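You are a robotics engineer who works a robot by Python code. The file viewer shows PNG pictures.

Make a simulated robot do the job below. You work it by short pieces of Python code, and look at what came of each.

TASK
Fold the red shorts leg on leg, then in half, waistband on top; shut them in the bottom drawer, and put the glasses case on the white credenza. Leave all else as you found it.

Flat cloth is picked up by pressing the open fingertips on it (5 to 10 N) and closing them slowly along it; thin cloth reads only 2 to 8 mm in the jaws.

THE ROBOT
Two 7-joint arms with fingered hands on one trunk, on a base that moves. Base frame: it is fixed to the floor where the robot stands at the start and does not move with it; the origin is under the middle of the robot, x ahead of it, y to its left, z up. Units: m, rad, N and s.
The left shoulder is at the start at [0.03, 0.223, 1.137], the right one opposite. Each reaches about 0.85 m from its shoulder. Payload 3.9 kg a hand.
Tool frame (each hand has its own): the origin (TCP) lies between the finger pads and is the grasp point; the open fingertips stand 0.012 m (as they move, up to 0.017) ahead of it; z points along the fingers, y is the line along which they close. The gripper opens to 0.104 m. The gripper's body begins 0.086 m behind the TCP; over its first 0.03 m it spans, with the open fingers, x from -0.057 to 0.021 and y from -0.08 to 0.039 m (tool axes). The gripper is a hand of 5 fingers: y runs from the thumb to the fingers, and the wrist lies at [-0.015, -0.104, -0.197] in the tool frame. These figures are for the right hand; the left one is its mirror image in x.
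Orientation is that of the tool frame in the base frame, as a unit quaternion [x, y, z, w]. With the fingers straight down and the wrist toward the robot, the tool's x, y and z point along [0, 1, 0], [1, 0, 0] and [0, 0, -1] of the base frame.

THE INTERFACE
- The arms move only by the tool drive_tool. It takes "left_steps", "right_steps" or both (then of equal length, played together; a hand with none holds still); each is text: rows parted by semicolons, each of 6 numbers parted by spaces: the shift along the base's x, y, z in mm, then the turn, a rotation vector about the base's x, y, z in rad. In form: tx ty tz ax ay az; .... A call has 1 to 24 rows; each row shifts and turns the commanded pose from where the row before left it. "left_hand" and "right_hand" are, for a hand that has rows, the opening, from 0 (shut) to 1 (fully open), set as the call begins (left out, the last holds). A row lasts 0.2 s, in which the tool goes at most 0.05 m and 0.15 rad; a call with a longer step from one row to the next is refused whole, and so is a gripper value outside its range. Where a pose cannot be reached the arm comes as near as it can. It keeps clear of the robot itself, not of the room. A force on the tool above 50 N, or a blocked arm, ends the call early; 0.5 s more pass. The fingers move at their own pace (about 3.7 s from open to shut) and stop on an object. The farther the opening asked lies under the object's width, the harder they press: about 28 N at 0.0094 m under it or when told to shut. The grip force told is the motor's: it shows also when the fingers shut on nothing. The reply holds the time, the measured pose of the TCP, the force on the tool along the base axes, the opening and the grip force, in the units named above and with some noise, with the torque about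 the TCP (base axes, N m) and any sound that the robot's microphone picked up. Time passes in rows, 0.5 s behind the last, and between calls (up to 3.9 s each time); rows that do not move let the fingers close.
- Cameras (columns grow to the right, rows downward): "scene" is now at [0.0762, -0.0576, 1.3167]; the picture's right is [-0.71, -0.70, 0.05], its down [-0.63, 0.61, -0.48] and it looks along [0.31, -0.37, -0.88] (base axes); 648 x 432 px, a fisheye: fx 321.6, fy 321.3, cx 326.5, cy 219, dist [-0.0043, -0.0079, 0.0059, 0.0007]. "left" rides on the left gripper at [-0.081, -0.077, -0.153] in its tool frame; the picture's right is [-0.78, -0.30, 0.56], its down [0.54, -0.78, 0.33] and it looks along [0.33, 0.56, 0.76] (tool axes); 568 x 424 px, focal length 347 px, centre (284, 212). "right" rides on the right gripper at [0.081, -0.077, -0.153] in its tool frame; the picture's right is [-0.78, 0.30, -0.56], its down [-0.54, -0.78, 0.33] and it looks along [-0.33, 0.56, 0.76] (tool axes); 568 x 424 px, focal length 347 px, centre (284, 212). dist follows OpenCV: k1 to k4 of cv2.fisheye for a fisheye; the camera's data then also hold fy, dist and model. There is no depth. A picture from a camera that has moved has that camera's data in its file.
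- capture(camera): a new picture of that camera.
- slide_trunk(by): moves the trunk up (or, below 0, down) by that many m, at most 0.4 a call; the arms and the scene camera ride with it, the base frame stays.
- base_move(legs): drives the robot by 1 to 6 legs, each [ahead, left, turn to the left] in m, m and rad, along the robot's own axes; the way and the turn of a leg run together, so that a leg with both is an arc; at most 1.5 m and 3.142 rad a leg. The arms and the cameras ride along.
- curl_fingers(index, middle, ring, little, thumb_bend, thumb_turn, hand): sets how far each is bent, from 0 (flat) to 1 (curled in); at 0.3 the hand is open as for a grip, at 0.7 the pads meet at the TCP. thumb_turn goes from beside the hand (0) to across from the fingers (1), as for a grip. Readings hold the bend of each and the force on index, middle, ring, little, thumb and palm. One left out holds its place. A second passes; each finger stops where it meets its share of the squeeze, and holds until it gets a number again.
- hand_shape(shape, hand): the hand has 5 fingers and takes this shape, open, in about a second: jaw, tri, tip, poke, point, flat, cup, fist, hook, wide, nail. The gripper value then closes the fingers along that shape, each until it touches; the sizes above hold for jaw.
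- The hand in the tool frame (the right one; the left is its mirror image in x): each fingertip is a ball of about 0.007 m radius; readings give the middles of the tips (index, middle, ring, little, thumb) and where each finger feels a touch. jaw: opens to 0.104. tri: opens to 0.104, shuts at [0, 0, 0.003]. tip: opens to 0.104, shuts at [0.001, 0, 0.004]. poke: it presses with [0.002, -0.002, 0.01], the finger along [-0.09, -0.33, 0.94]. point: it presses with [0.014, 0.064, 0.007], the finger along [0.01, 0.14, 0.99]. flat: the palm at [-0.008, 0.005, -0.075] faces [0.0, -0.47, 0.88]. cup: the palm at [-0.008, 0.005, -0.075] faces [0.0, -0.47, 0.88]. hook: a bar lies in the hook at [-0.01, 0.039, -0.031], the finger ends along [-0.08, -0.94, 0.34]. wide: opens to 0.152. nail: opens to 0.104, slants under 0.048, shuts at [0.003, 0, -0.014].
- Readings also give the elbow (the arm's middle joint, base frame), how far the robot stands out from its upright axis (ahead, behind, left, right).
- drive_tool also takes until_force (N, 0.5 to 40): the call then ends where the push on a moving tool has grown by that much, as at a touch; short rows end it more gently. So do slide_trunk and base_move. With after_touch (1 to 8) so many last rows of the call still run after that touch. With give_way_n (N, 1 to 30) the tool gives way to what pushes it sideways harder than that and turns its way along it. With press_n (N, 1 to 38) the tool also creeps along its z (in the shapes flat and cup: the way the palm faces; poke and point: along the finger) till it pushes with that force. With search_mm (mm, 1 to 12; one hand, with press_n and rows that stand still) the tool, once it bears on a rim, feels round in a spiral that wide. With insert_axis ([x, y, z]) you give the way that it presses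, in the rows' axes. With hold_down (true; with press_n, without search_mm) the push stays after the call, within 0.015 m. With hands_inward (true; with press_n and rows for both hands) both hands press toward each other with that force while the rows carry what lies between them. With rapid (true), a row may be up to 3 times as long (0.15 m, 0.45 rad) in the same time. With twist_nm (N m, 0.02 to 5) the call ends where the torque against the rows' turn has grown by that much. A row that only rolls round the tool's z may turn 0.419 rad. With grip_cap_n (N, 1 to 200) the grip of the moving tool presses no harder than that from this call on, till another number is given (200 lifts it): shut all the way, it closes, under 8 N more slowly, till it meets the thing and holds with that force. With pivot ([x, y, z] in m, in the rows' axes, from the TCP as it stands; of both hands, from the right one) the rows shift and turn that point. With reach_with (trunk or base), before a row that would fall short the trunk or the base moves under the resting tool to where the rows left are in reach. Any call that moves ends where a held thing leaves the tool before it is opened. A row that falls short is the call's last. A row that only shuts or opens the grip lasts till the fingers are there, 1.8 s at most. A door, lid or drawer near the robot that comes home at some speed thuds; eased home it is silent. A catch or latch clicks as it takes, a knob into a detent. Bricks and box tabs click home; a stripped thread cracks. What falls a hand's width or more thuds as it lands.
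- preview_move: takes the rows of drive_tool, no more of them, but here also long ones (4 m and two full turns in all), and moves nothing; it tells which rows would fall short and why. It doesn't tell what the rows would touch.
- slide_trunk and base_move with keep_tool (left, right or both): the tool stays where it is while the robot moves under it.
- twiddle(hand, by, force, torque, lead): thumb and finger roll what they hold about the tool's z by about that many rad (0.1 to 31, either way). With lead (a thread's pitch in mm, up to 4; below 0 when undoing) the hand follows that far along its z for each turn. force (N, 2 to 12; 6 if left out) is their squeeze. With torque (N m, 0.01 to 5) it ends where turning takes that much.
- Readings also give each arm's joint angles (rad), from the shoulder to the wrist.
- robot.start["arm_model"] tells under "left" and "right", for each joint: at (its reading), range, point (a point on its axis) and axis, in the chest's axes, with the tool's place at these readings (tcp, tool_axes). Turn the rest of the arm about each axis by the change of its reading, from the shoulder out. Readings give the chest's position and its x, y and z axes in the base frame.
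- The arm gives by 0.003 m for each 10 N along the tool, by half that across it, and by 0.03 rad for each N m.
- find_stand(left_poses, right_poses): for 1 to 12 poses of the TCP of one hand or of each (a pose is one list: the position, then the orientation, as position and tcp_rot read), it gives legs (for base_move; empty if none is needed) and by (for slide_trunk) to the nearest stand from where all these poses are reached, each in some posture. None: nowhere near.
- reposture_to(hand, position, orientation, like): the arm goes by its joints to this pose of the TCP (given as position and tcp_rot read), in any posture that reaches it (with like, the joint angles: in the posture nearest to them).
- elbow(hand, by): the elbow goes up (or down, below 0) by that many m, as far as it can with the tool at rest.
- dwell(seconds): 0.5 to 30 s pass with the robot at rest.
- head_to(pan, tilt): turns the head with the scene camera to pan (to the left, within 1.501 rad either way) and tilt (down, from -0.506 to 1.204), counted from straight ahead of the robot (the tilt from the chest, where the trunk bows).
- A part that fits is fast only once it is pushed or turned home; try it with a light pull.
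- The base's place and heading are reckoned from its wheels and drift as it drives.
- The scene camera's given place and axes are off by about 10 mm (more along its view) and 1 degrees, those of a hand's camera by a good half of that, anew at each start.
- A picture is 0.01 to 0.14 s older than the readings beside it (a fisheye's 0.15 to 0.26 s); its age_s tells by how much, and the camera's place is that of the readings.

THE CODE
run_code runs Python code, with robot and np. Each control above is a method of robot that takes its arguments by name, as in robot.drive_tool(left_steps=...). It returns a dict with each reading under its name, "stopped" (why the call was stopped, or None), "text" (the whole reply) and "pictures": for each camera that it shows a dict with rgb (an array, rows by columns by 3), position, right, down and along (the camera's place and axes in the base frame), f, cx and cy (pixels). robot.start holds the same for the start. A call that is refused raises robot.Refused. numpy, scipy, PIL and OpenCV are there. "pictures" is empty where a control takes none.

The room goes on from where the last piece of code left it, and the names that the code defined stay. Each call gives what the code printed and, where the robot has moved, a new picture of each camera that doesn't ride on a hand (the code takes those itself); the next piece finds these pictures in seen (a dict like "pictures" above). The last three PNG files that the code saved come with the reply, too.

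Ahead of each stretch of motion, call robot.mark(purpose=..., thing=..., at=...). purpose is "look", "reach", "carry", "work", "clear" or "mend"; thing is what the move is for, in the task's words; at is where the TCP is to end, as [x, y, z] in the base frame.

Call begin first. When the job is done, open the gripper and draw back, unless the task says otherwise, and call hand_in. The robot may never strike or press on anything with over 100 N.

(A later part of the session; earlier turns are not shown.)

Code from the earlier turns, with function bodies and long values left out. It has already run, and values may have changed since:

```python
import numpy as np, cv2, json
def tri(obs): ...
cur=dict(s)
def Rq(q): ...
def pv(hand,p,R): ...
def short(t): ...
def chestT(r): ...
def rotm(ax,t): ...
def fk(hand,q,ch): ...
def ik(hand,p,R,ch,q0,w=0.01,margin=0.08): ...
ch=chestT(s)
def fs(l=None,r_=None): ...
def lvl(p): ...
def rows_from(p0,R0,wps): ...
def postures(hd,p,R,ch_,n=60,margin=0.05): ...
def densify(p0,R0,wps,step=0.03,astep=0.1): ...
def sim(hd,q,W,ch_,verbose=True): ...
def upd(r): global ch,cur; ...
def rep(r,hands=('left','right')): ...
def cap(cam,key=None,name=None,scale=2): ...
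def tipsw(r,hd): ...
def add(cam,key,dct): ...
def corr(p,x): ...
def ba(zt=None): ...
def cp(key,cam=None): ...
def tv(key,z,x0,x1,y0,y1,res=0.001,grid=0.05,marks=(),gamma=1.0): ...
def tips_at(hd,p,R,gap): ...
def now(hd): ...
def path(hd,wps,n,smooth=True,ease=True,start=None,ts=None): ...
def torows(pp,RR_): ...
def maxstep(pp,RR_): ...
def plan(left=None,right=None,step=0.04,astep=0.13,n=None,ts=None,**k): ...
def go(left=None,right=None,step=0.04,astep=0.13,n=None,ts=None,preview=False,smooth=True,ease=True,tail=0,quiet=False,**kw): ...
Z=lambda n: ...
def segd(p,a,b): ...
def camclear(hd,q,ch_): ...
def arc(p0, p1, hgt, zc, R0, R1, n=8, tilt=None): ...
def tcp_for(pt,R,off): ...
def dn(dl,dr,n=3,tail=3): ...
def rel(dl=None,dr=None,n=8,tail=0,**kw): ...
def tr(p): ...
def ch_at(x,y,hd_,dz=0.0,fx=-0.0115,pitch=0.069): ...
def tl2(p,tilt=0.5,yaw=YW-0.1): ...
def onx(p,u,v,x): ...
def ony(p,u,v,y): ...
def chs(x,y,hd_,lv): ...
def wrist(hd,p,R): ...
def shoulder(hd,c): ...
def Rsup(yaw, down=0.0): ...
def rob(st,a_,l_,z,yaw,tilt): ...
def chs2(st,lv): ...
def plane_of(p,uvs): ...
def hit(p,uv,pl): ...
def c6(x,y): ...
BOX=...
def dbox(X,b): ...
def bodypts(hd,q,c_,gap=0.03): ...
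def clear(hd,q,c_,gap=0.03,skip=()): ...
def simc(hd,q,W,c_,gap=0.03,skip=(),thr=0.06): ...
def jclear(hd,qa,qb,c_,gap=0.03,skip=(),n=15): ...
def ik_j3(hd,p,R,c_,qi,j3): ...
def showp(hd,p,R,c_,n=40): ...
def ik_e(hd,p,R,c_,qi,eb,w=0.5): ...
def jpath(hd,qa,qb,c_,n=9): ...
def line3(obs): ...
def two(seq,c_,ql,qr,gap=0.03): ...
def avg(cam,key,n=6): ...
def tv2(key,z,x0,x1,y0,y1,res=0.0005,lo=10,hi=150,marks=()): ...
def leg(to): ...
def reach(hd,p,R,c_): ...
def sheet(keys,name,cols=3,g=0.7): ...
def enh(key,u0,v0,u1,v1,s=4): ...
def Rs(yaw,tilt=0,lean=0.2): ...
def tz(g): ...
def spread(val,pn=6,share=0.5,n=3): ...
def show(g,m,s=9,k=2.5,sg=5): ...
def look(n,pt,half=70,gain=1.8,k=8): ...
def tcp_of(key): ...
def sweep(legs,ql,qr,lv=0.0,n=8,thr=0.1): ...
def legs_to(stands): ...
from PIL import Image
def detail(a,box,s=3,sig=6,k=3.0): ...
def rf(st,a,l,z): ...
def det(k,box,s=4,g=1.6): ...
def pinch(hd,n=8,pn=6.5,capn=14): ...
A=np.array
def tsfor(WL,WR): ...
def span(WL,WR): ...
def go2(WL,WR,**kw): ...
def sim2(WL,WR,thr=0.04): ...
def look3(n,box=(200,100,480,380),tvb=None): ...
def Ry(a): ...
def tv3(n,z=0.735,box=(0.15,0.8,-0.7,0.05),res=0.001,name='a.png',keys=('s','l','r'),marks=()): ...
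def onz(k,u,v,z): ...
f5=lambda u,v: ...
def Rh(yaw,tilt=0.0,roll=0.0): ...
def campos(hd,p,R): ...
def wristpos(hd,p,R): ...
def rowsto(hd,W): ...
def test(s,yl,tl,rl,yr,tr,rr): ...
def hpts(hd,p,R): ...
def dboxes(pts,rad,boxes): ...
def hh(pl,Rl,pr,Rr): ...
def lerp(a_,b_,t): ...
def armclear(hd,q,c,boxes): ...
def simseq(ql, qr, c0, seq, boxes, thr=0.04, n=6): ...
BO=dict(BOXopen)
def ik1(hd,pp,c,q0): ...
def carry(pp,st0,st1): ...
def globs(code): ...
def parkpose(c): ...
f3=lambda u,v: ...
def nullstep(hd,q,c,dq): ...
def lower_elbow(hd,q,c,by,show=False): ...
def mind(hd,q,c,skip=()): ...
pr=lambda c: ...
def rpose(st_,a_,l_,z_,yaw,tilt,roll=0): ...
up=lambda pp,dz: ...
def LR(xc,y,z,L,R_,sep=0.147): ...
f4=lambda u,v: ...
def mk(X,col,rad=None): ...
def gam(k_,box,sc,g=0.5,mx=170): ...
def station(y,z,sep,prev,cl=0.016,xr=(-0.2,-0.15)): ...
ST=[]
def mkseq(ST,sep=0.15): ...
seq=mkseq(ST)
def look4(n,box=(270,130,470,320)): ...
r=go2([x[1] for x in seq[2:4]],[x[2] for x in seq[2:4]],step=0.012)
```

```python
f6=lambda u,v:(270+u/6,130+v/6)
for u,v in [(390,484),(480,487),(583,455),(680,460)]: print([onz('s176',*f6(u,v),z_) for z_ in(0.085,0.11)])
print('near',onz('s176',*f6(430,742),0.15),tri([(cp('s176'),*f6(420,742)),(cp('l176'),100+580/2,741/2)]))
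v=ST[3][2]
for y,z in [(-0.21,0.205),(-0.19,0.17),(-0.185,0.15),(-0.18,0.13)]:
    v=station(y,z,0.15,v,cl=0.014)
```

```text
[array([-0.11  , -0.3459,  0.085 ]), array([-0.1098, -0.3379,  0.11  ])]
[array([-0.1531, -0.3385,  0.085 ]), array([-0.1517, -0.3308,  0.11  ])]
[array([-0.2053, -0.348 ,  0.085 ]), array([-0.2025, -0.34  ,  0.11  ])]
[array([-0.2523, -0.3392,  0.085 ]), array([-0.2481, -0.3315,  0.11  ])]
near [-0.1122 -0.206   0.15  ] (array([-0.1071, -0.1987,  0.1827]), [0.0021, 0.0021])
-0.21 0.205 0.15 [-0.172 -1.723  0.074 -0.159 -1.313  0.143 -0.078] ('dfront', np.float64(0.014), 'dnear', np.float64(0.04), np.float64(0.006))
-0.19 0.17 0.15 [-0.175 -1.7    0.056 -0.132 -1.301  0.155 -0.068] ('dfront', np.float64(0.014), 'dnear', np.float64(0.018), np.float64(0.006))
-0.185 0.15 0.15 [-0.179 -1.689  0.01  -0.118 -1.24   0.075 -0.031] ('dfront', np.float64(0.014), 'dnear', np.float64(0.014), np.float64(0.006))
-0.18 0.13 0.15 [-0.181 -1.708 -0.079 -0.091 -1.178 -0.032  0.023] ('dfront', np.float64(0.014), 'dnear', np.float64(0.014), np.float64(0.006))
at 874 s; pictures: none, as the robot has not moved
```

```python
ST2=[(-0.212,0.208,A([-0.172,-1.723,0.074,-0.159,-1.313,0.143,-0.078])),(-0.192,0.165,A([-0.176,-1.70,0.04,-0.125,-1.28,0.13,-0.06]))]
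seq=mkseq(ST2)
_=simseq(A(cur['left_joint angles']),A(cur['right_joint angles']),ch,seq,BO,thr=0.025)
r=go2([x[1] for x in seq],[x[2] for x in seq],step=0.009)
look4(177)
```

```text
l [-0.097 -0.212  0.208] [ 0.4   0.14 -0.64  1.46 -0.52 -0.69  1.08] mrg 0.54 err 0.000 elb [0.18 0.08 0.5 ]
   r [-0.247 -0.212  0.208] [ 0.46  0.26 -0.56  1.45 -0.05 -0.46  0.21] mrg 0.66 err 0.000 elb [-0.36  0.18  0.51]
      hh 0.006 {'lh:dfront': 0.014, 'ra:cred': 0.024}
   l [-0.101 -0.192  0.165] [ 0.4   0.05 -0.62  1.28 -0.67 -0.63  1.18] mrg 0.45 err 0.000 elb [0.15 0.09 0.5 ]
   r [-0.251 -0.192  0.165] [ 0.48  0.27 -0.61  1.28 -0.01 -0.31  0.2 ] mrg 0.68 err 0.000 elb [-0.37  0.18  0.51]
      hh 0.006 {'lh:dfront': 0.014, 'lh:dinner': 0.023, 'ra:cred': 0.022, 'rh:dnear': 0.021}
span 0.15 0.151 0.15
t 877.7 stopped None {"left joints allow a turn about the tool's z of": [5.934, -0.349], "right joints allow a turn about the tool's z of": [0.349, -5.236], 'stops so far': '2, the hardest at 69 N'}
left p [-0.1011, -0.1914, 0.1654] q [0.995, -0.067, -0.066, 0.017] F [-0.3, 0.2, -0.4] gap 0.0 grip 14.1 ff [0.1, 0.0, 0.0, 0.1, 0.0, 0.0]
     j [0.398, 0.058, -0.616, 1.292, -0.661, -0.62, 1.175] elbow [0.155, 0.092, 0.499]
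right p [-0.251, -0.1929, 0.1645] q [0.987, 0.143, -0.023, 0.067] F [1.4, 0.4, -0.3] gap 0.0 grip 14.0 ff [0.1, 0.0, 0.0, 0.0, 0.1, 0.0]
     j [0.478, 0.264, -0.602, 1.283, -0.014, -0.326, 0.188] elbow [-0.367, 0.178, 0.506]
base [-0.0413, 0.2608, -1.788] chest [-0.07, 0.1444, 0.8449] trunk [0.0, 0.391] out [0.53, 0.47, 0.3, 0.37]
{'table': 0.049, 'dfront': 0.024}
{'cab': 0.044, 'cred': 0.025}
at 878 s; pictures: scene, a.png, b.png
```

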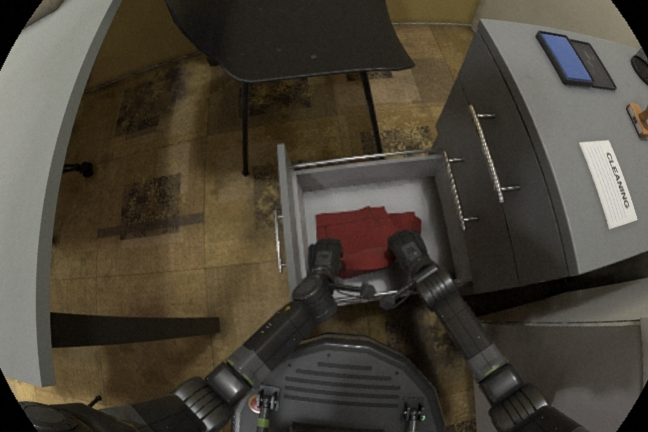

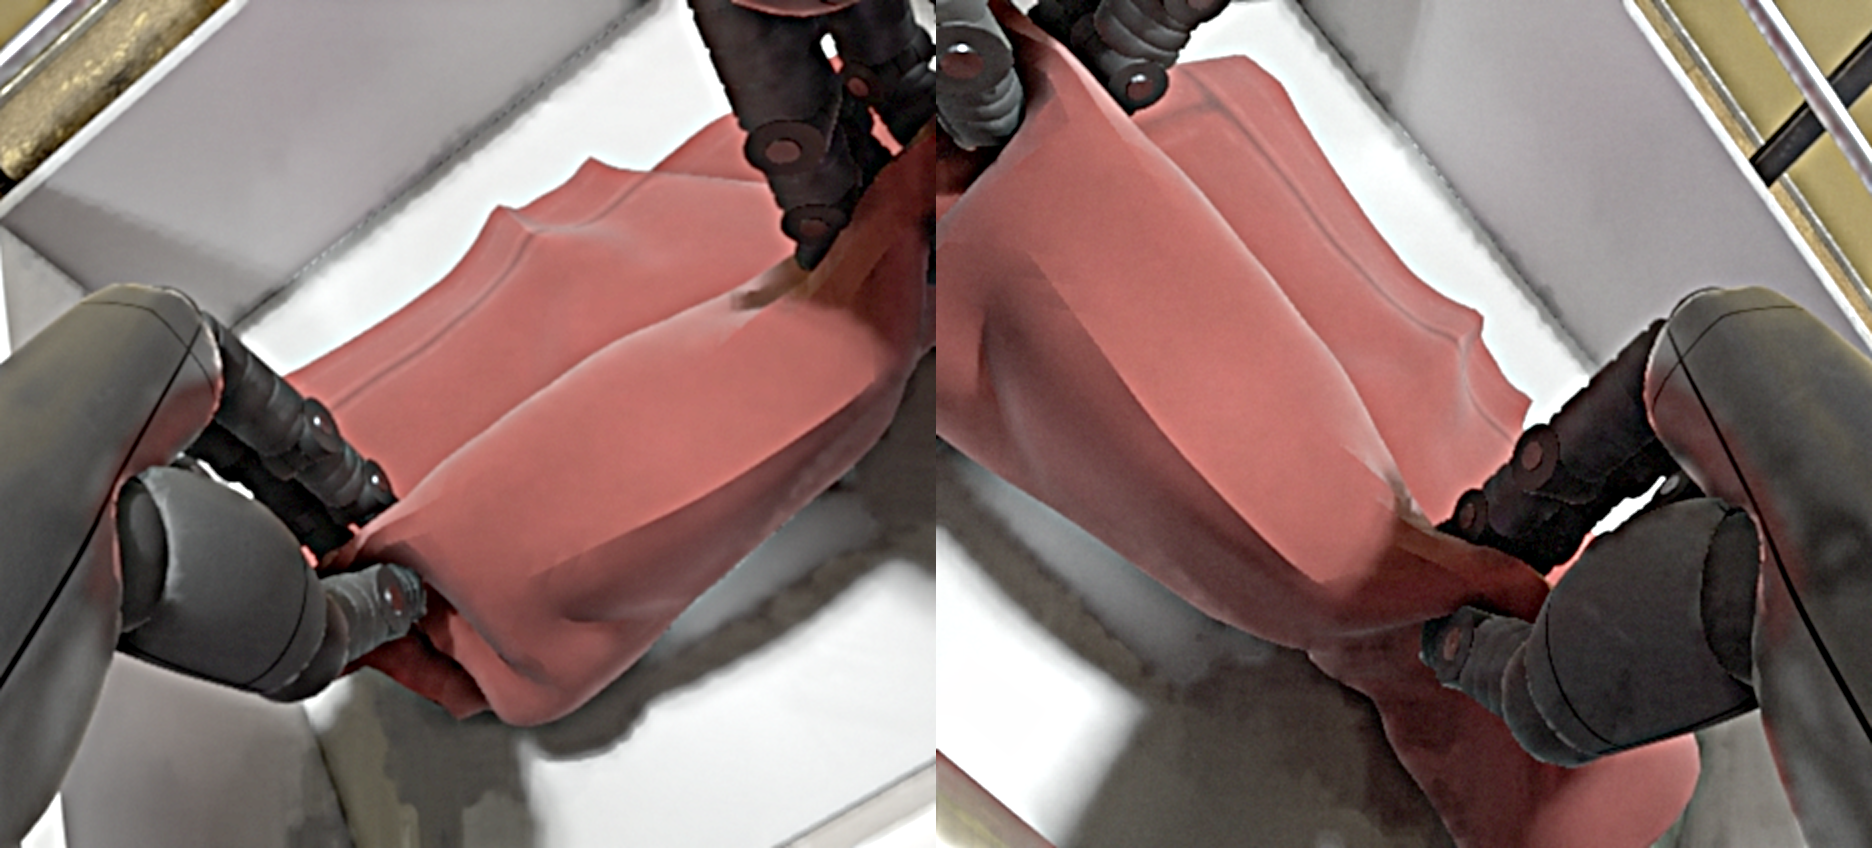

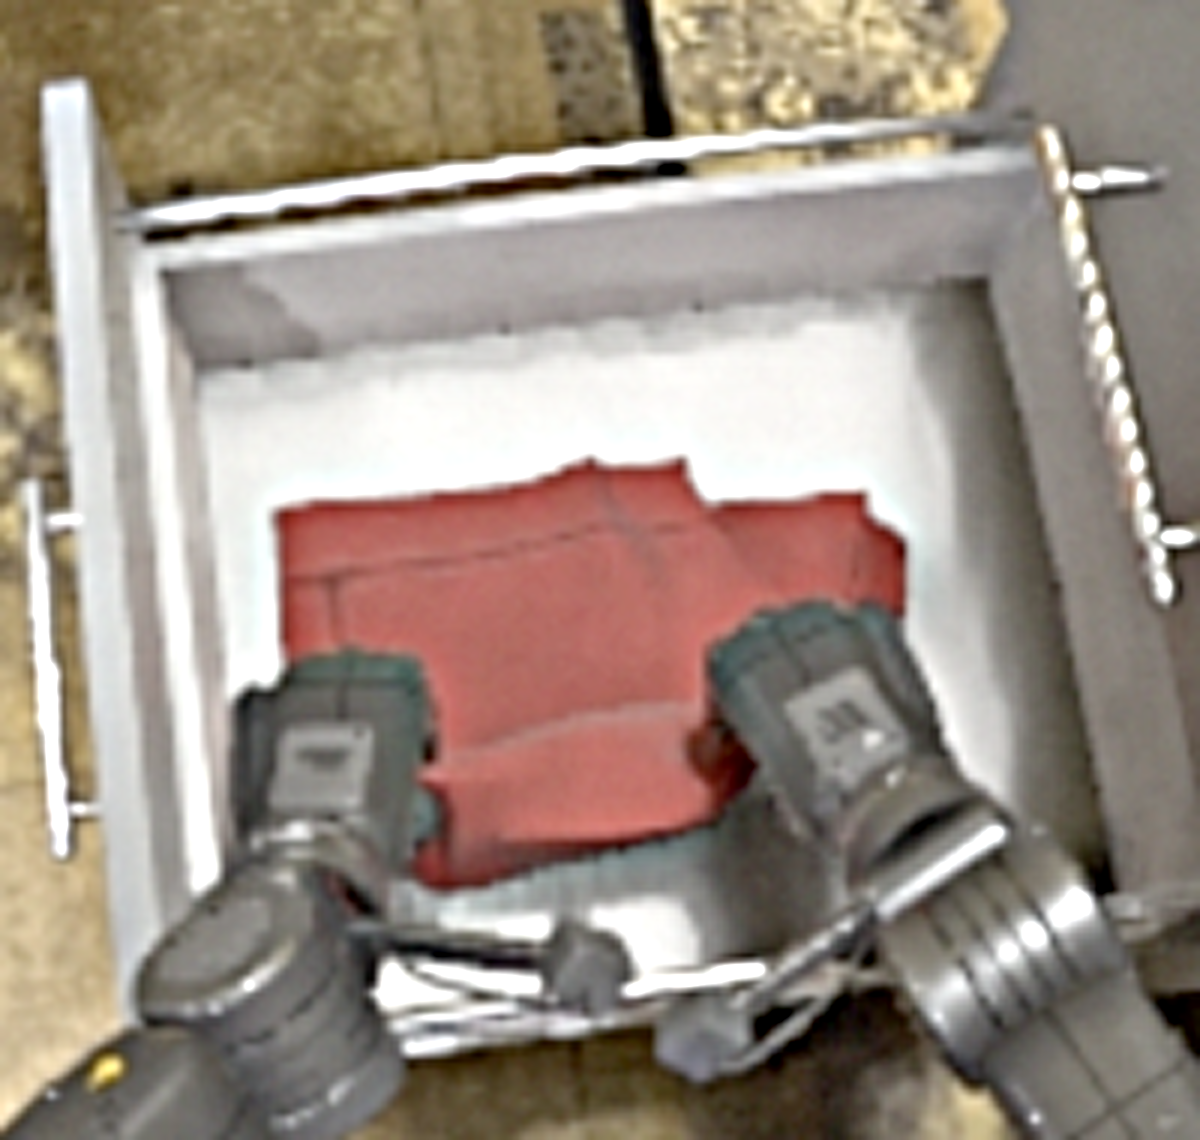

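```python
ST3=[(-0.181,0.136,A([-0.18,-1.705,-0.07,-0.10,-1.19,0.0,0.01]))]
seq=mkseq(ST3)
_=simseq(A(cur['left_joint angles']),A(cur['right_joint angles']),ch,seq,BO,thr=0.025)
r=go2([x[1] for x in seq],[x[2] for x in seq],step=0.007)
if not r['stopped']:
    robot.mark(purpose='clear',thing='red shorts',at=[-0.105,-0.2,0.2])
    r=rel(dl=[0,-2,6],dr=[0,-2,6],n=7,left_hand=0.36,right_hand=0.36)
look4(178)
```

```text
l [-0.105 -0.181  0.136] [ 0.47  0.02 -0.64  1.15 -0.56 -0.65  1.12] mrg 0.42 err 0.000 elb [0.14 0.07 0.5 ]
   r [-0.255 -0.181  0.136] [ 0.66  0.37 -0.87  1.14  0.32 -0.33  0.13] mrg 0.77 err 0.000 elb [-0.4   0.13  0.52]
      hh 0.006 {'la:dfront': 0.021, 'lh:dfront': 0.015, 'lh:dinner': 0.018, 'ra:cred': -0.015, 'rh:dnear': 0.013, 'lh:dnear': 0.017, 'ra:cab': 0.01}
span 0.15 0.15 0.15
t 879.1 stopped stopped in row 5 (right hand): the arm was blocked; the commanded pose is now the measured one {"left joints allow a turn about the tool's z of": [2.618, -0.349], "right joints allow a turn about the tool's z of": [0.524, -0.524], 'the right forearm leant on something, up to 24 N': '', 'stops so far': '3, the hardest at 69 N', 'stopped in row 5 (right hand)': 'the arm was blocked; the commanded pose is now the measured one'}
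left p [-0.1028, -0.1871, 0.1521] q [0.996, -0.066, -0.056, -0.005] F [0.4, 0.1, -0.5] gap 0.0 grip 13.8 ff [0.0, 0.0, 0.0, 0.0, 0.0, 0.0]
     j [0.435, 0.051, -0.646, 1.236, -0.621, -0.648, 1.173] elbow [0.15, 0.081, 0.497]
right p [-0.2498, -0.1851, 0.1507] q [0.986, 0.163, -0.006, 0.036] F [0.3, 0.3, -0.5] gap 0.0 grip 14.2 ff [0.0, 0.0, 0.1, 0.0, 0.0, 0.1]
     j [0.548, 0.314, -0.714, 1.232, 0.12, -0.337, 0.176] elbow [-0.385, 0.161, 0.509]
base [-0.0412, 0.2609, -1.788] chest [-0.0696, 0.1445, 0.8444] trunk [0.001, 0.392] out [0.53, 0.47, 0.3, 0.39]
{'table': 0.048, 'dfront': 0.022}
{'cab': 0.031, 'cred': 0.007}
at 879 s; pictures: scene, a.png, b.png
```

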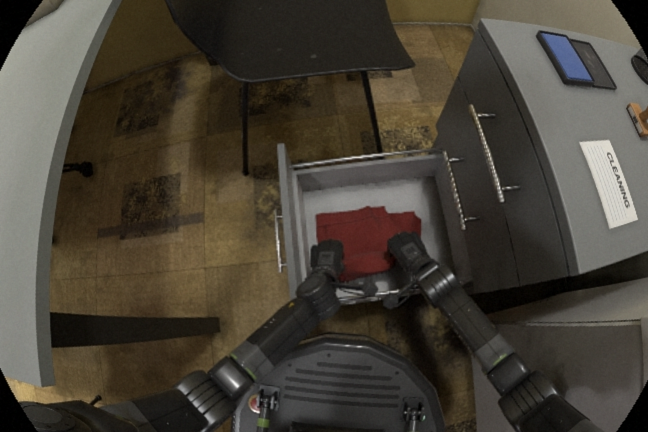

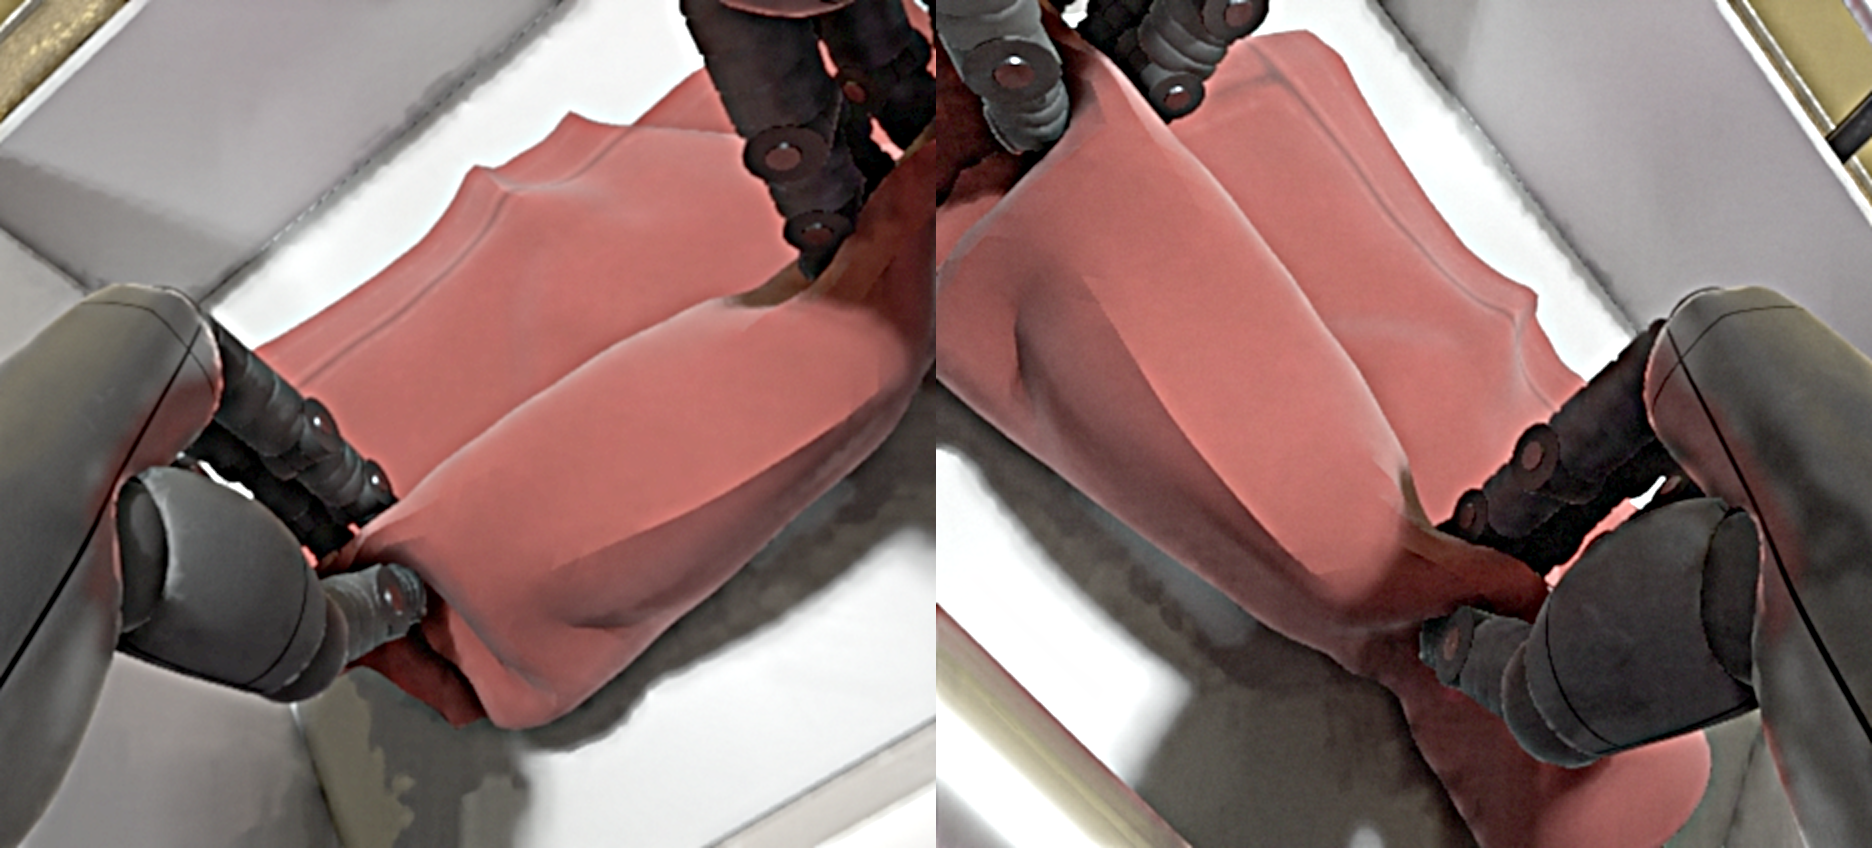

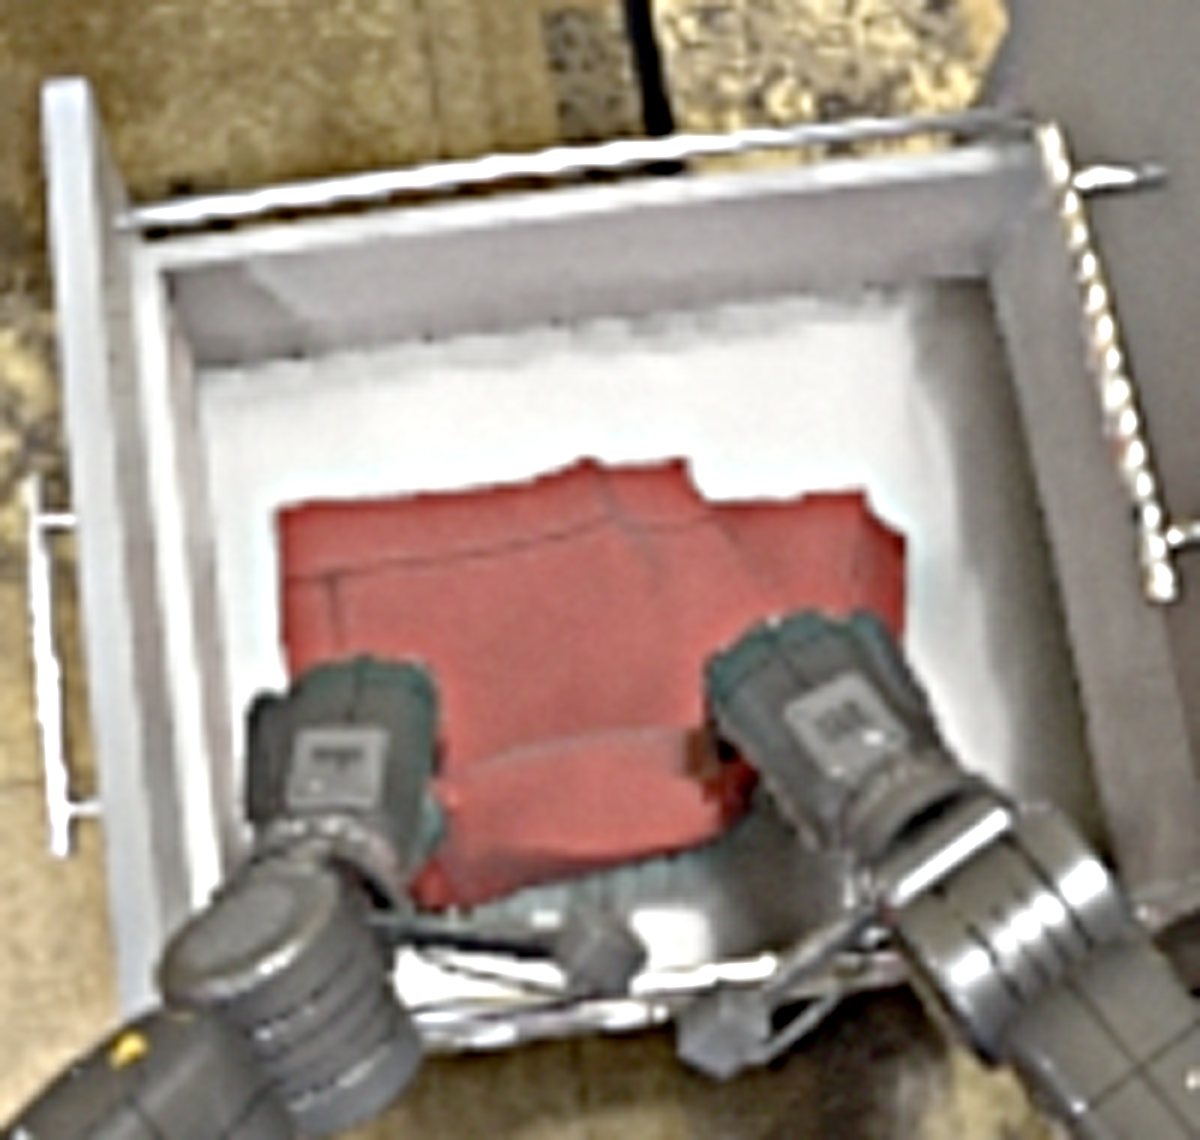

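```python
robot.mark(purpose='clear',thing='red shorts',at=[-0.105,-0.2,0.2])
r=rel(dl=[0,0,0],dr=[0,0,0],n=7,left_hand=0.36,right_hand=0.36)
look4(179)
```

```text
t 882.1 stopped None {'left_mean force': [0.49, 0.16, -0.31], 'right_mean force': [0.49, 0.32, -0.25], "left joints allow a turn about the tool's z of": [2.618, -0.349], "right joints allow a turn about the tool's z of": [0.524, -0.524], 'the right forearm leant on something, up to 15 N': '', 'stops so far': '3, the hardest at 69 N'}
left p [-0.1026, -0.1863, 0.1502] q [0.996, -0.066, -0.056, -0.005] F [0.4, 0.2, -0.1] gap 0.0378 grip 0.2 ff [0.0, 0.0, 0.0, 0.0, 0.1, 0.0]
     j [0.436, 0.049, -0.644, 1.227, -0.627, -0.641, 1.178] elbow [0.149, 0.081, 0.497]
right p [-0.249, -0.1851, 0.151] q [0.986, 0.163, -0.006, 0.035] F [0.4, 0.5, -0.1] gap 0.04 grip 0.0 ff [0.0, 0.0, 0.1, 0.0, 0.0, 0.0]
     j [0.55, 0.314, -0.716, 1.232, 0.124, -0.339, 0.175] elbow [-0.385, 0.16, 0.509]
base [-0.0412, 0.2608, -1.788] chest [-0.0693, 0.1446, 0.8444] trunk [0.001, 0.392] out [0.55, 0.47, 0.3, 0.39]
{'table': 0.048, 'dfront': 0.02}
{'cab': 0.031, 'cred': 0.007}
at 882 s; pictures: scene, a.png, b.png
```

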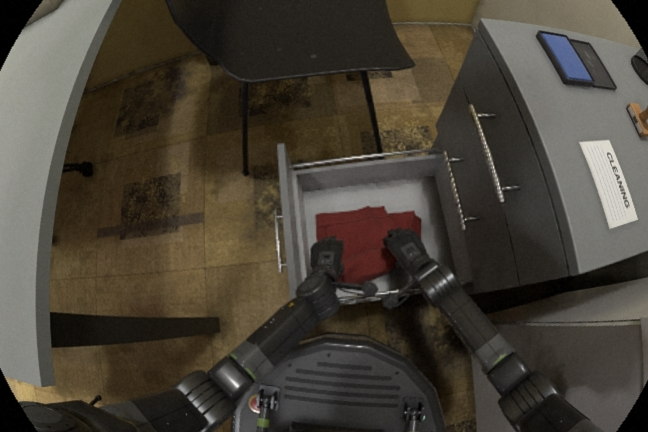

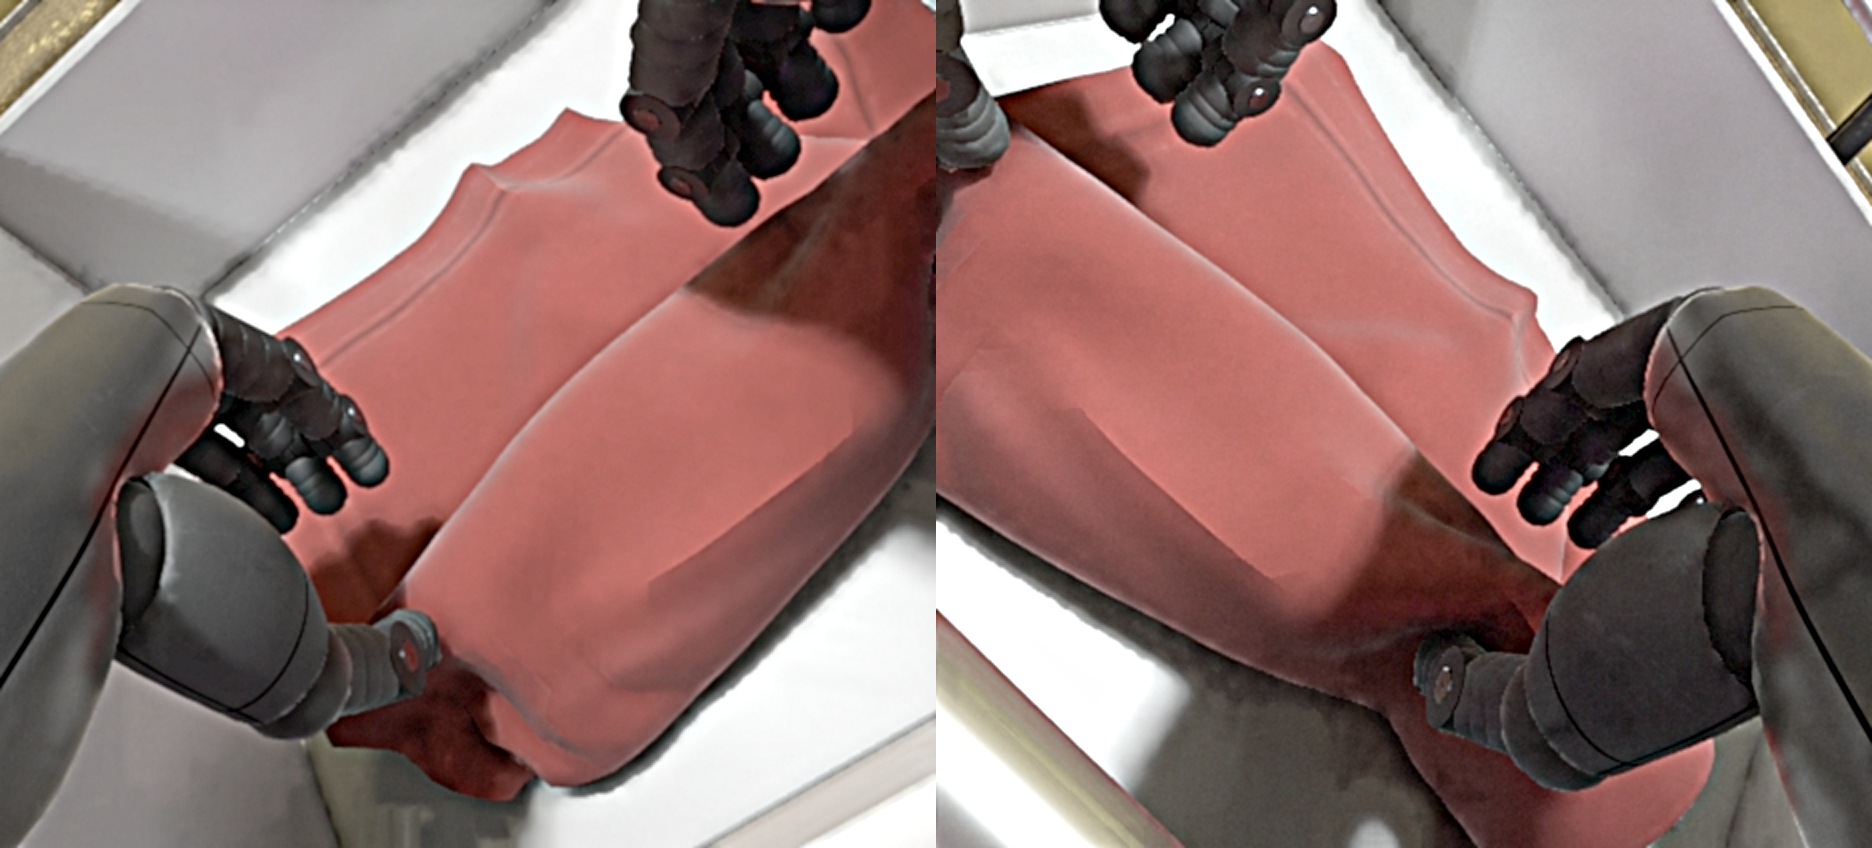

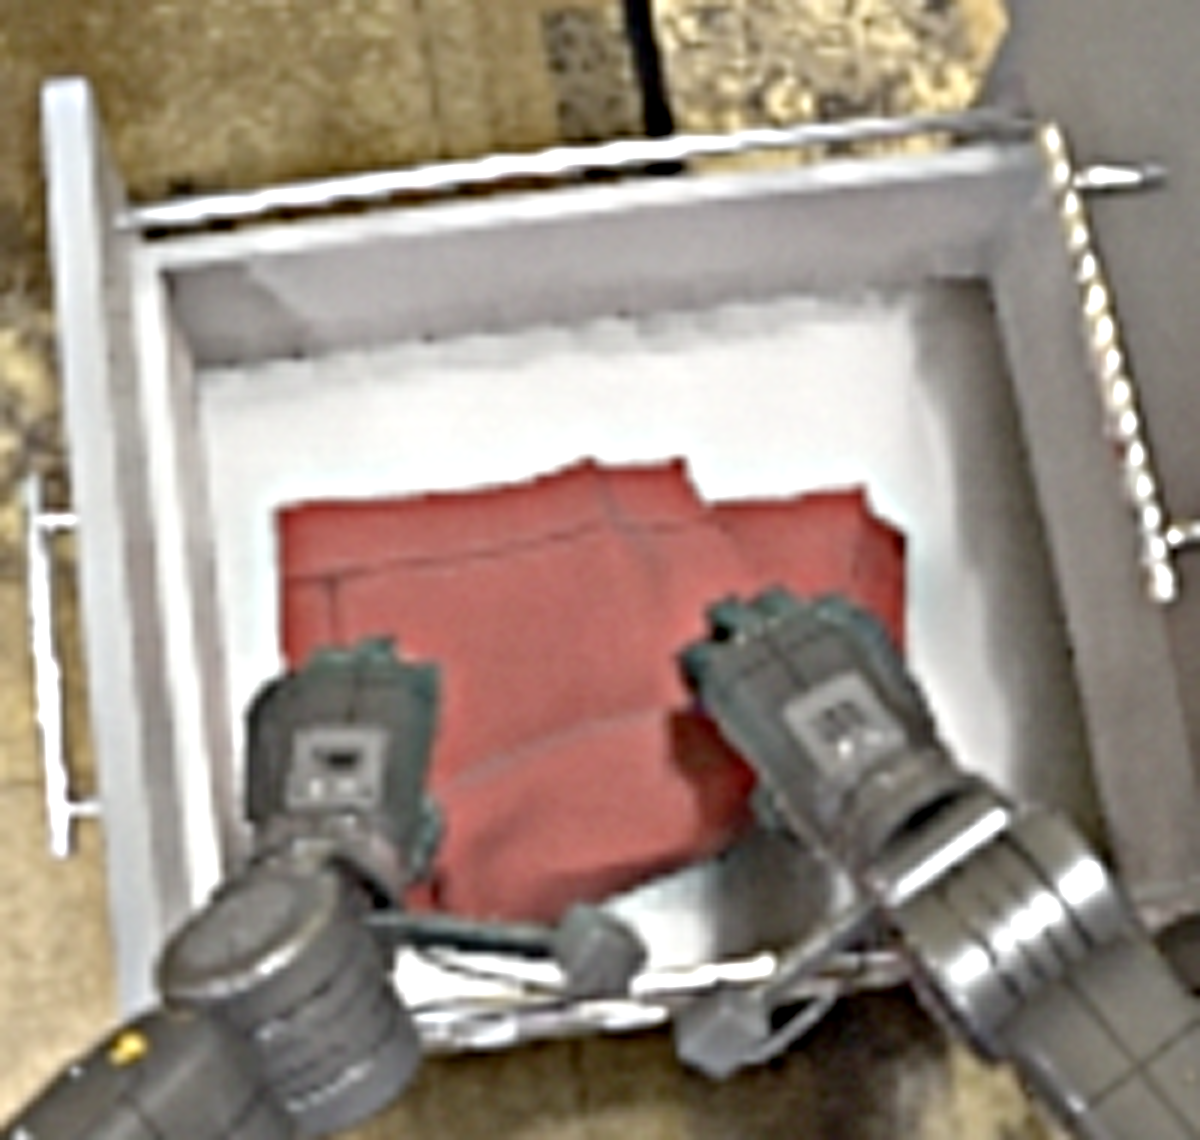

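```python
BO['cred']=((-0.9,0.03,0),(-0.438,1.7,0.72)); BOX.update(BO)
seq=[(None,(A([-0.101,-0.187,0.175]),Rh(-1.72,-0.03,-0.13)),(A([-0.244,-0.186,0.175]),Rh(-1.33,0.14,-0.09))),
     (None,(A([-0.092,-0.20,0.22]),Rh(-1.76,-0.03,-0.16)),(A([-0.24,-0.20,0.22]),Rh(-1.42,0.2,-0.12))),
     (None,(A([-0.075,-0.26,0.31]),Rh(-1.78,0.0,-0.16)),(A([-0.24,-0.26,0.31]),Rh(-1.5,0.22,-0.1)))]
_=simseq(A(cur['left_joint angles']),A(cur['right_joint angles']),ch,seq,BO,thr=0.04)
```

```text
l [-0.101 -0.187  0.175] [ 0.43  0.1  -0.67  1.36 -0.48 -0.72  1.08] mrg 0.50 err 0.000 elb [0.17 0.08 0.5 ]
   r [-0.244 -0.186  0.175] [ 0.39  0.2  -0.5   1.35 -0.14 -0.36  0.21] mrg 0.60 err 0.000 elb [-0.34  0.2   0.5 ]
      hh 0.004 {'la:dfront': 0.023, 'lh:dfront': 0.017, 'lh:dinner': 0.019, 'lh:dnear': 0.025, 'ra:cab': 0.037, 'ra:cred': 0.001, 'rh:dnear': 0.014}
   l [-0.092 -0.2    0.22 ] [ 0.44  0.2  -0.69  1.56 -0.31 -0.82  0.96] mrg 0.60 err 0.000 elb [0.2  0.07 0.5 ]
   r [-0.24 -0.2   0.22] [ 0.31  0.1  -0.39  1.52 -0.29 -0.44  0.22] mrg 0.50 err 0.000 elb [-0.31  0.22  0.5 ]
      hh 0.011 {'lh:dfront': 0.013, 'lh:dinner': 0.024, 'lh:dnear': 0.029, 'rh:dnear': 0.015, 'la:table': 0.032}
   l [-0.075 -0.26   0.31 ] [ 0.55  0.31 -0.65  1.8  -0.09 -1.04  0.83] mrg 0.71 err 0.000 elb [0.23 0.03 0.51]
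   r [-0.24 -0.26  0.31] [ 0.41  0.06 -0.39  1.72 -0.24 -0.73  0.2 ] mrg 0.46 err 0.000 elb [-0.3   0.18  0.5 ]
      hh 0.015 {'la:table': 0.009, 'lh:dfront': 0.013, 'lh:dinner': 0.039, 'la:tleg': 0.028}
at 882 s; pictures: none, as the robot has not moved
```

```python
seq=[(None,(A([-0.102,-0.187,0.175]),Rh(-1.71,-0.04,-0.12)),(A([-0.244,-0.186,0.175]),Rh(-1.34,0.14,-0.09))),
     (None,(A([-0.098,-0.20,0.215]),Rh(-1.70,-0.06,-0.13)),(A([-0.242,-0.20,0.215]),Rh(-1.43,0.2,-0.11)))]
print([hh(*x[1],*x[2]) for x in seq])
r=go([x[1] for x in seq],[x[2] for x in seq],step=0.012)
look4(180)
```

```text
[np.float64(0.008769337680408266), np.float64(0.01715551459262052)]
t 885.1 stopped None {"left joints allow a turn about the tool's z of": [1.222, -0.698], "right joints allow a turn about the tool's z of": [0.175, -1.222], 'the right forearm leant on something, up to 14 N': '', 'stops so far': '3, the hardest at 69 N'}
left p [-0.0985, -0.2007, 0.2156] q [0.996, -0.063, -0.062, -0.032] F [0.7, 0.2, -0.5] gap 0.0378 grip 0.0 ff [0.0, 0.1, 0.0, 0.0, 0.0, 0.0]
     j [0.452, 0.157, -0.691, 1.529, -0.358, -0.888, 1.011] elbow [0.182, 0.069, 0.499]
right p [-0.2434, -0.2011, 0.2154] q [0.991, 0.065, -0.046, 0.106] F [0.7, 0.0, -0.2] gap 0.04 grip 0.1 ff [0.0, 0.1, 0.1, 0.1, 0.0, 0.0]
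     j [0.312, 0.096, -0.382, 1.501, -0.283, -0.415, 0.22] elbow [-0.307, 0.219, 0.502]
base [-0.0413, 0.2608, -1.788] chest [-0.0698, 0.144, 0.8439] trunk [0.001, 0.392] out [0.55, 0.47, 0.33, 0.31]
{'table': 0.037}
{}
at 885 s; pictures: scene, a.png, b.png
```

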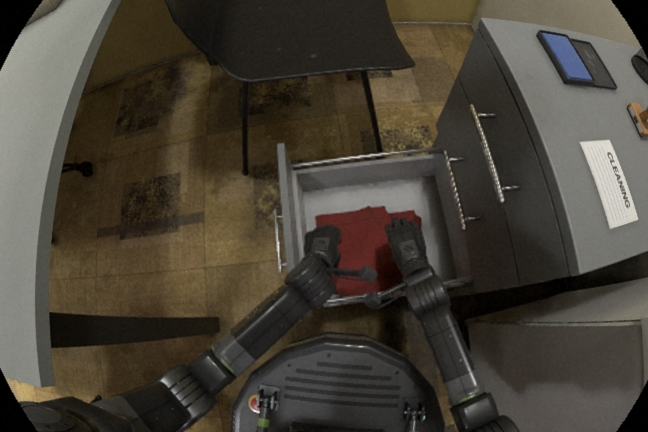

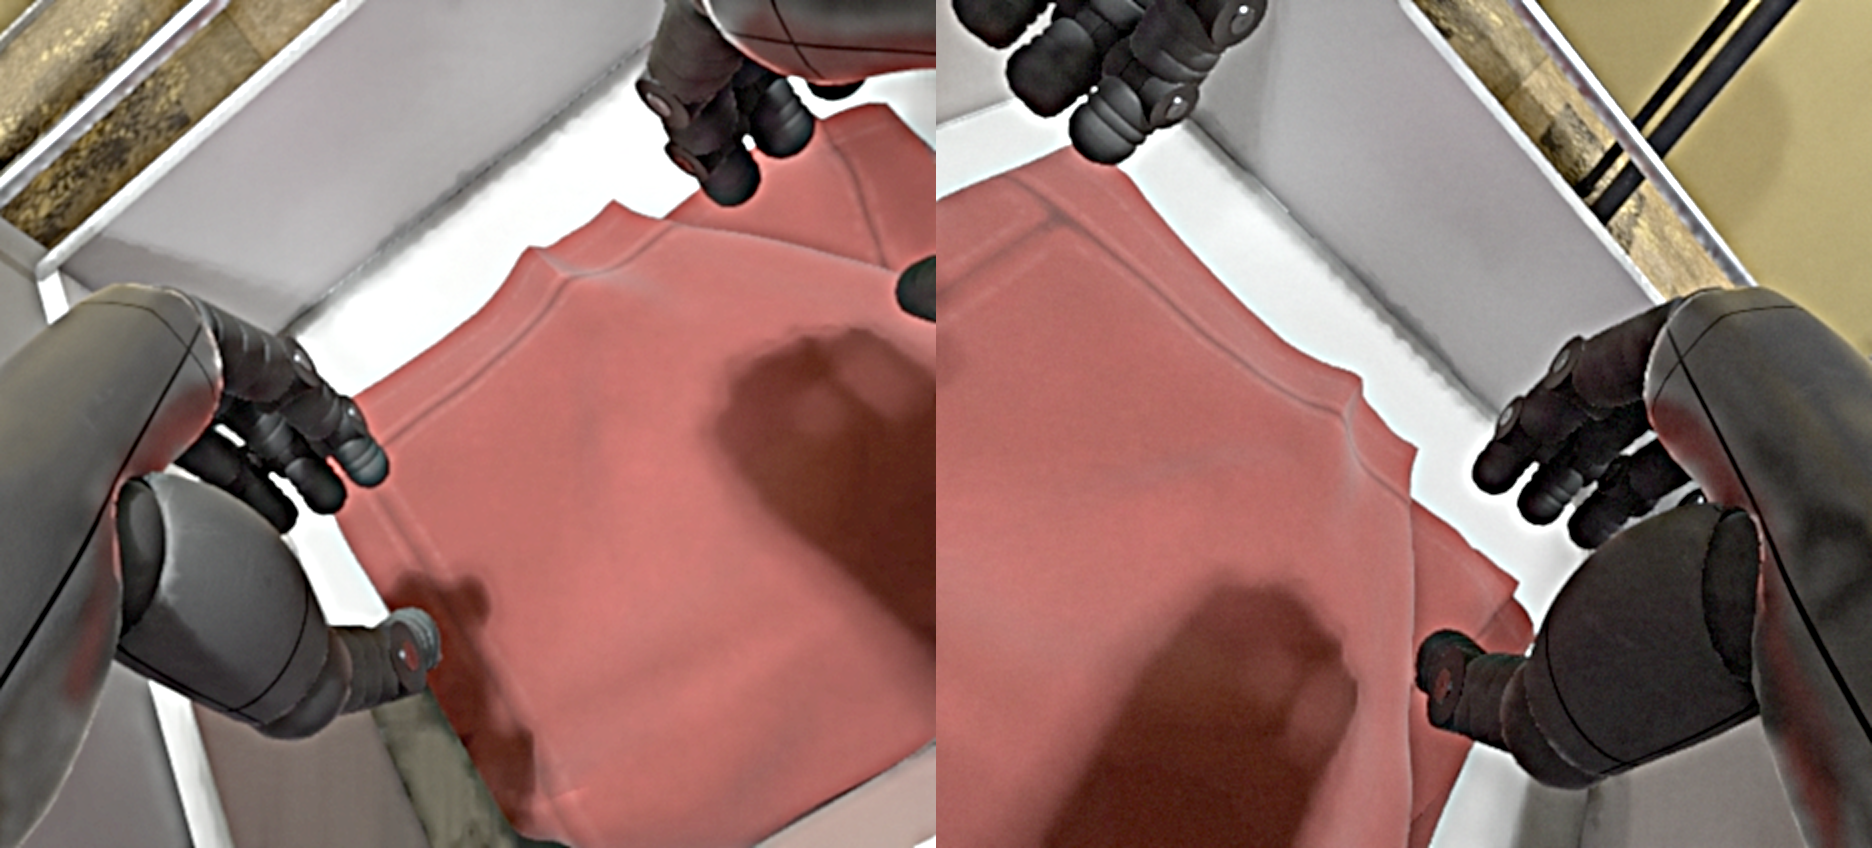

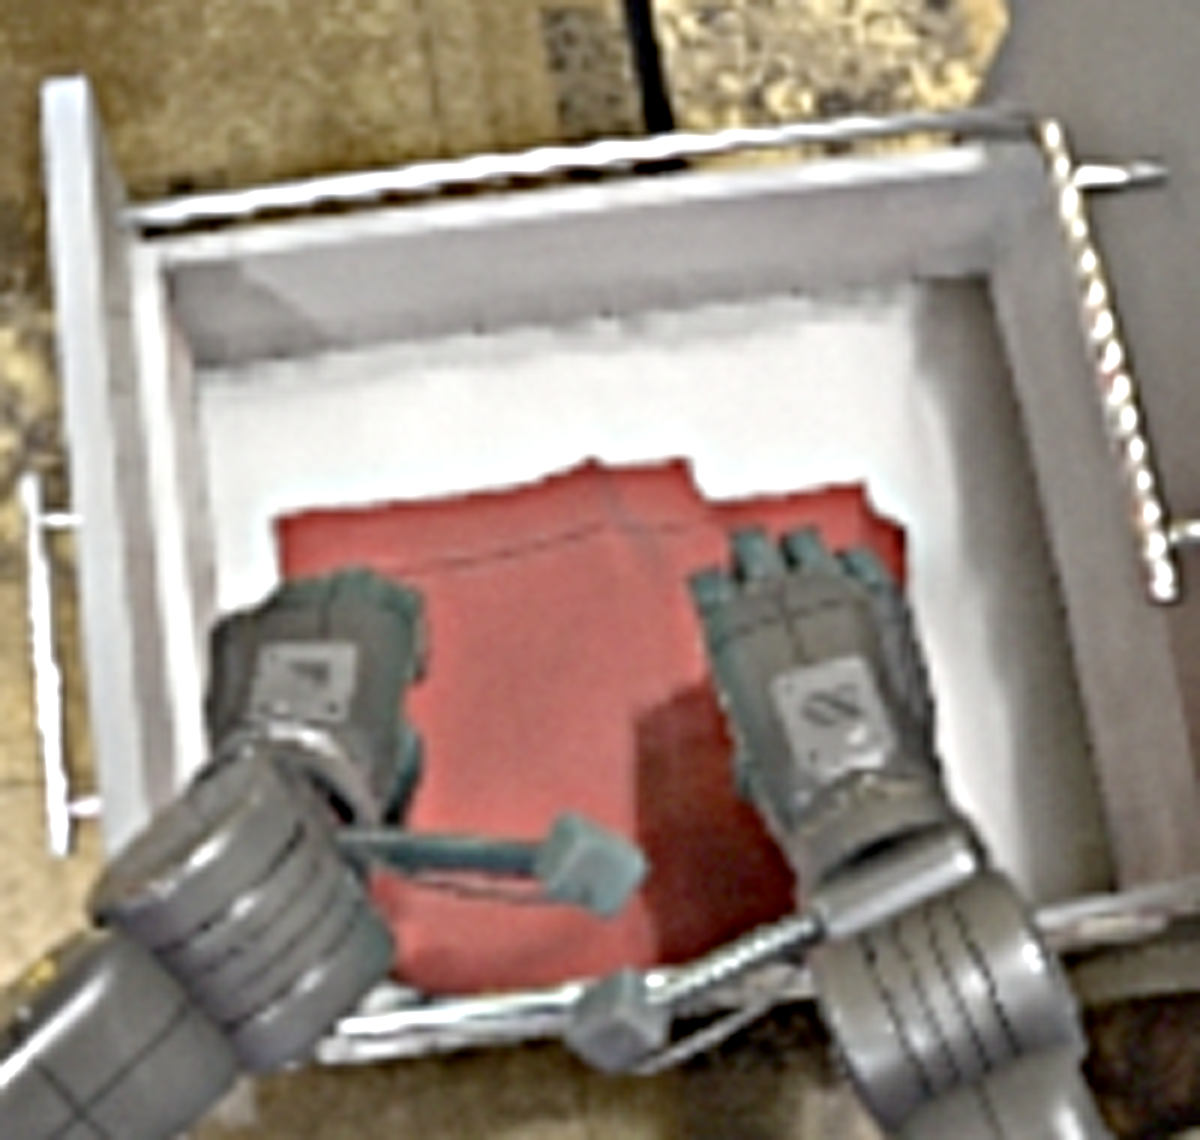

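```python
RW=(A([-0.25,-0.42,0.50]),Rh(-1.55,0.3,-0.05))
seq=[(None,(A([-0.095,-0.30,0.28]),Rh(-1.65,0.15,-0.08)),(A([-0.245,-0.30,0.32]),Rh(-1.5,0.25,-0.08))),
     (None,(A([-0.06,-0.42,0.345]),Rh(-1.65,0.4,0)),RW),
     (None,(A([0.05,-0.42,0.345]),Rh(-1.75,0.5,0)),RW),
     (None,(A([0.05,-0.37,0.27]),Rh(-2.05,0.5,0)),RW)]
ql_,qr_,_=simseq(A(cur['left_joint angles']),A(cur['right_joint angles']),ch,seq,BO,thr=0.05)
```

```text
l [-0.095 -0.3    0.28 ] [ 0.57  0.14 -0.64  1.56 -0.47 -0.92  1.02] mrg 0.54 err 0.000 elb [0.17 0.03 0.5 ]
   r [-0.245 -0.3    0.32 ] [ 0.52  0.06 -0.39  1.64 -0.17 -0.72  0.19] mrg 0.46 err 0.000 elb [-0.31  0.15  0.5 ]
      hh -0.028 {'la:table': 0.035, 'lh:dfront': 0.022, 'lh:dinner': 0.038, 'rh:h2': 0.049}
   l [-0.06  -0.42   0.345] [ 0.74  0.18 -0.58  1.49 -0.58 -0.83  1.03] mrg 0.59 err 0.000 elb [ 0.17 -0.03  0.51]
   r [-0.25 -0.42  0.5 ] [ 0.95 -0.04 -0.34  1.67 -0.07 -1.14  0.14] mrg 0.36 err 0.000 elb [-0.3   0.01  0.53]
      hh -0.006 {'la:table': 0.026, 'lh:dfront': 0.025, 'rh:h2': 0.049, 'ra:h1': 0.029, 'rh:h1': 0.043, 'ra:cab': 0.039}
   l [ 0.05  -0.42   0.345] [ 0.6   0.47 -0.49  1.6  -0.52 -0.54  1.1 ] mrg 0.87 err 0.000 elb [ 0.27 -0.    0.53]
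   r [-0.25 -0.42  0.5 ] [ 0.95 -0.04 -0.34  1.67 -0.07 -1.14  0.14] mrg 0.36 err 0.000 elb [-0.3   0.01  0.53]
      hh 0.128 {'la:table': -0.02, 'la:tleg': -0.027, 'lh:dfront': 0.038, 'ra:cab': 0.039, 'ra:h1': 0.029}
   l [ 0.05 -0.37  0.27] [ 0.5   0.47 -0.44  1.39 -0.65 -0.06  1.11] mrg 0.87 err 0.000 elb [0.28 0.03 0.53]
   r [-0.25 -0.42  0.5 ] [ 0.95 -0.04 -0.34  1.67 -0.07 -1.14  0.14] mrg 0.36 err 0.000 elb [-0.3   0.01  0.53]
      hh 0.208 {'la:table': -0.021, 'la:tleg': -0.027, 'lh:dfront': 0.029, 'ra:cab': 0.039, 'ra:h1': 0.029}
at 885 s; pictures: none, as the robot has not moved
```

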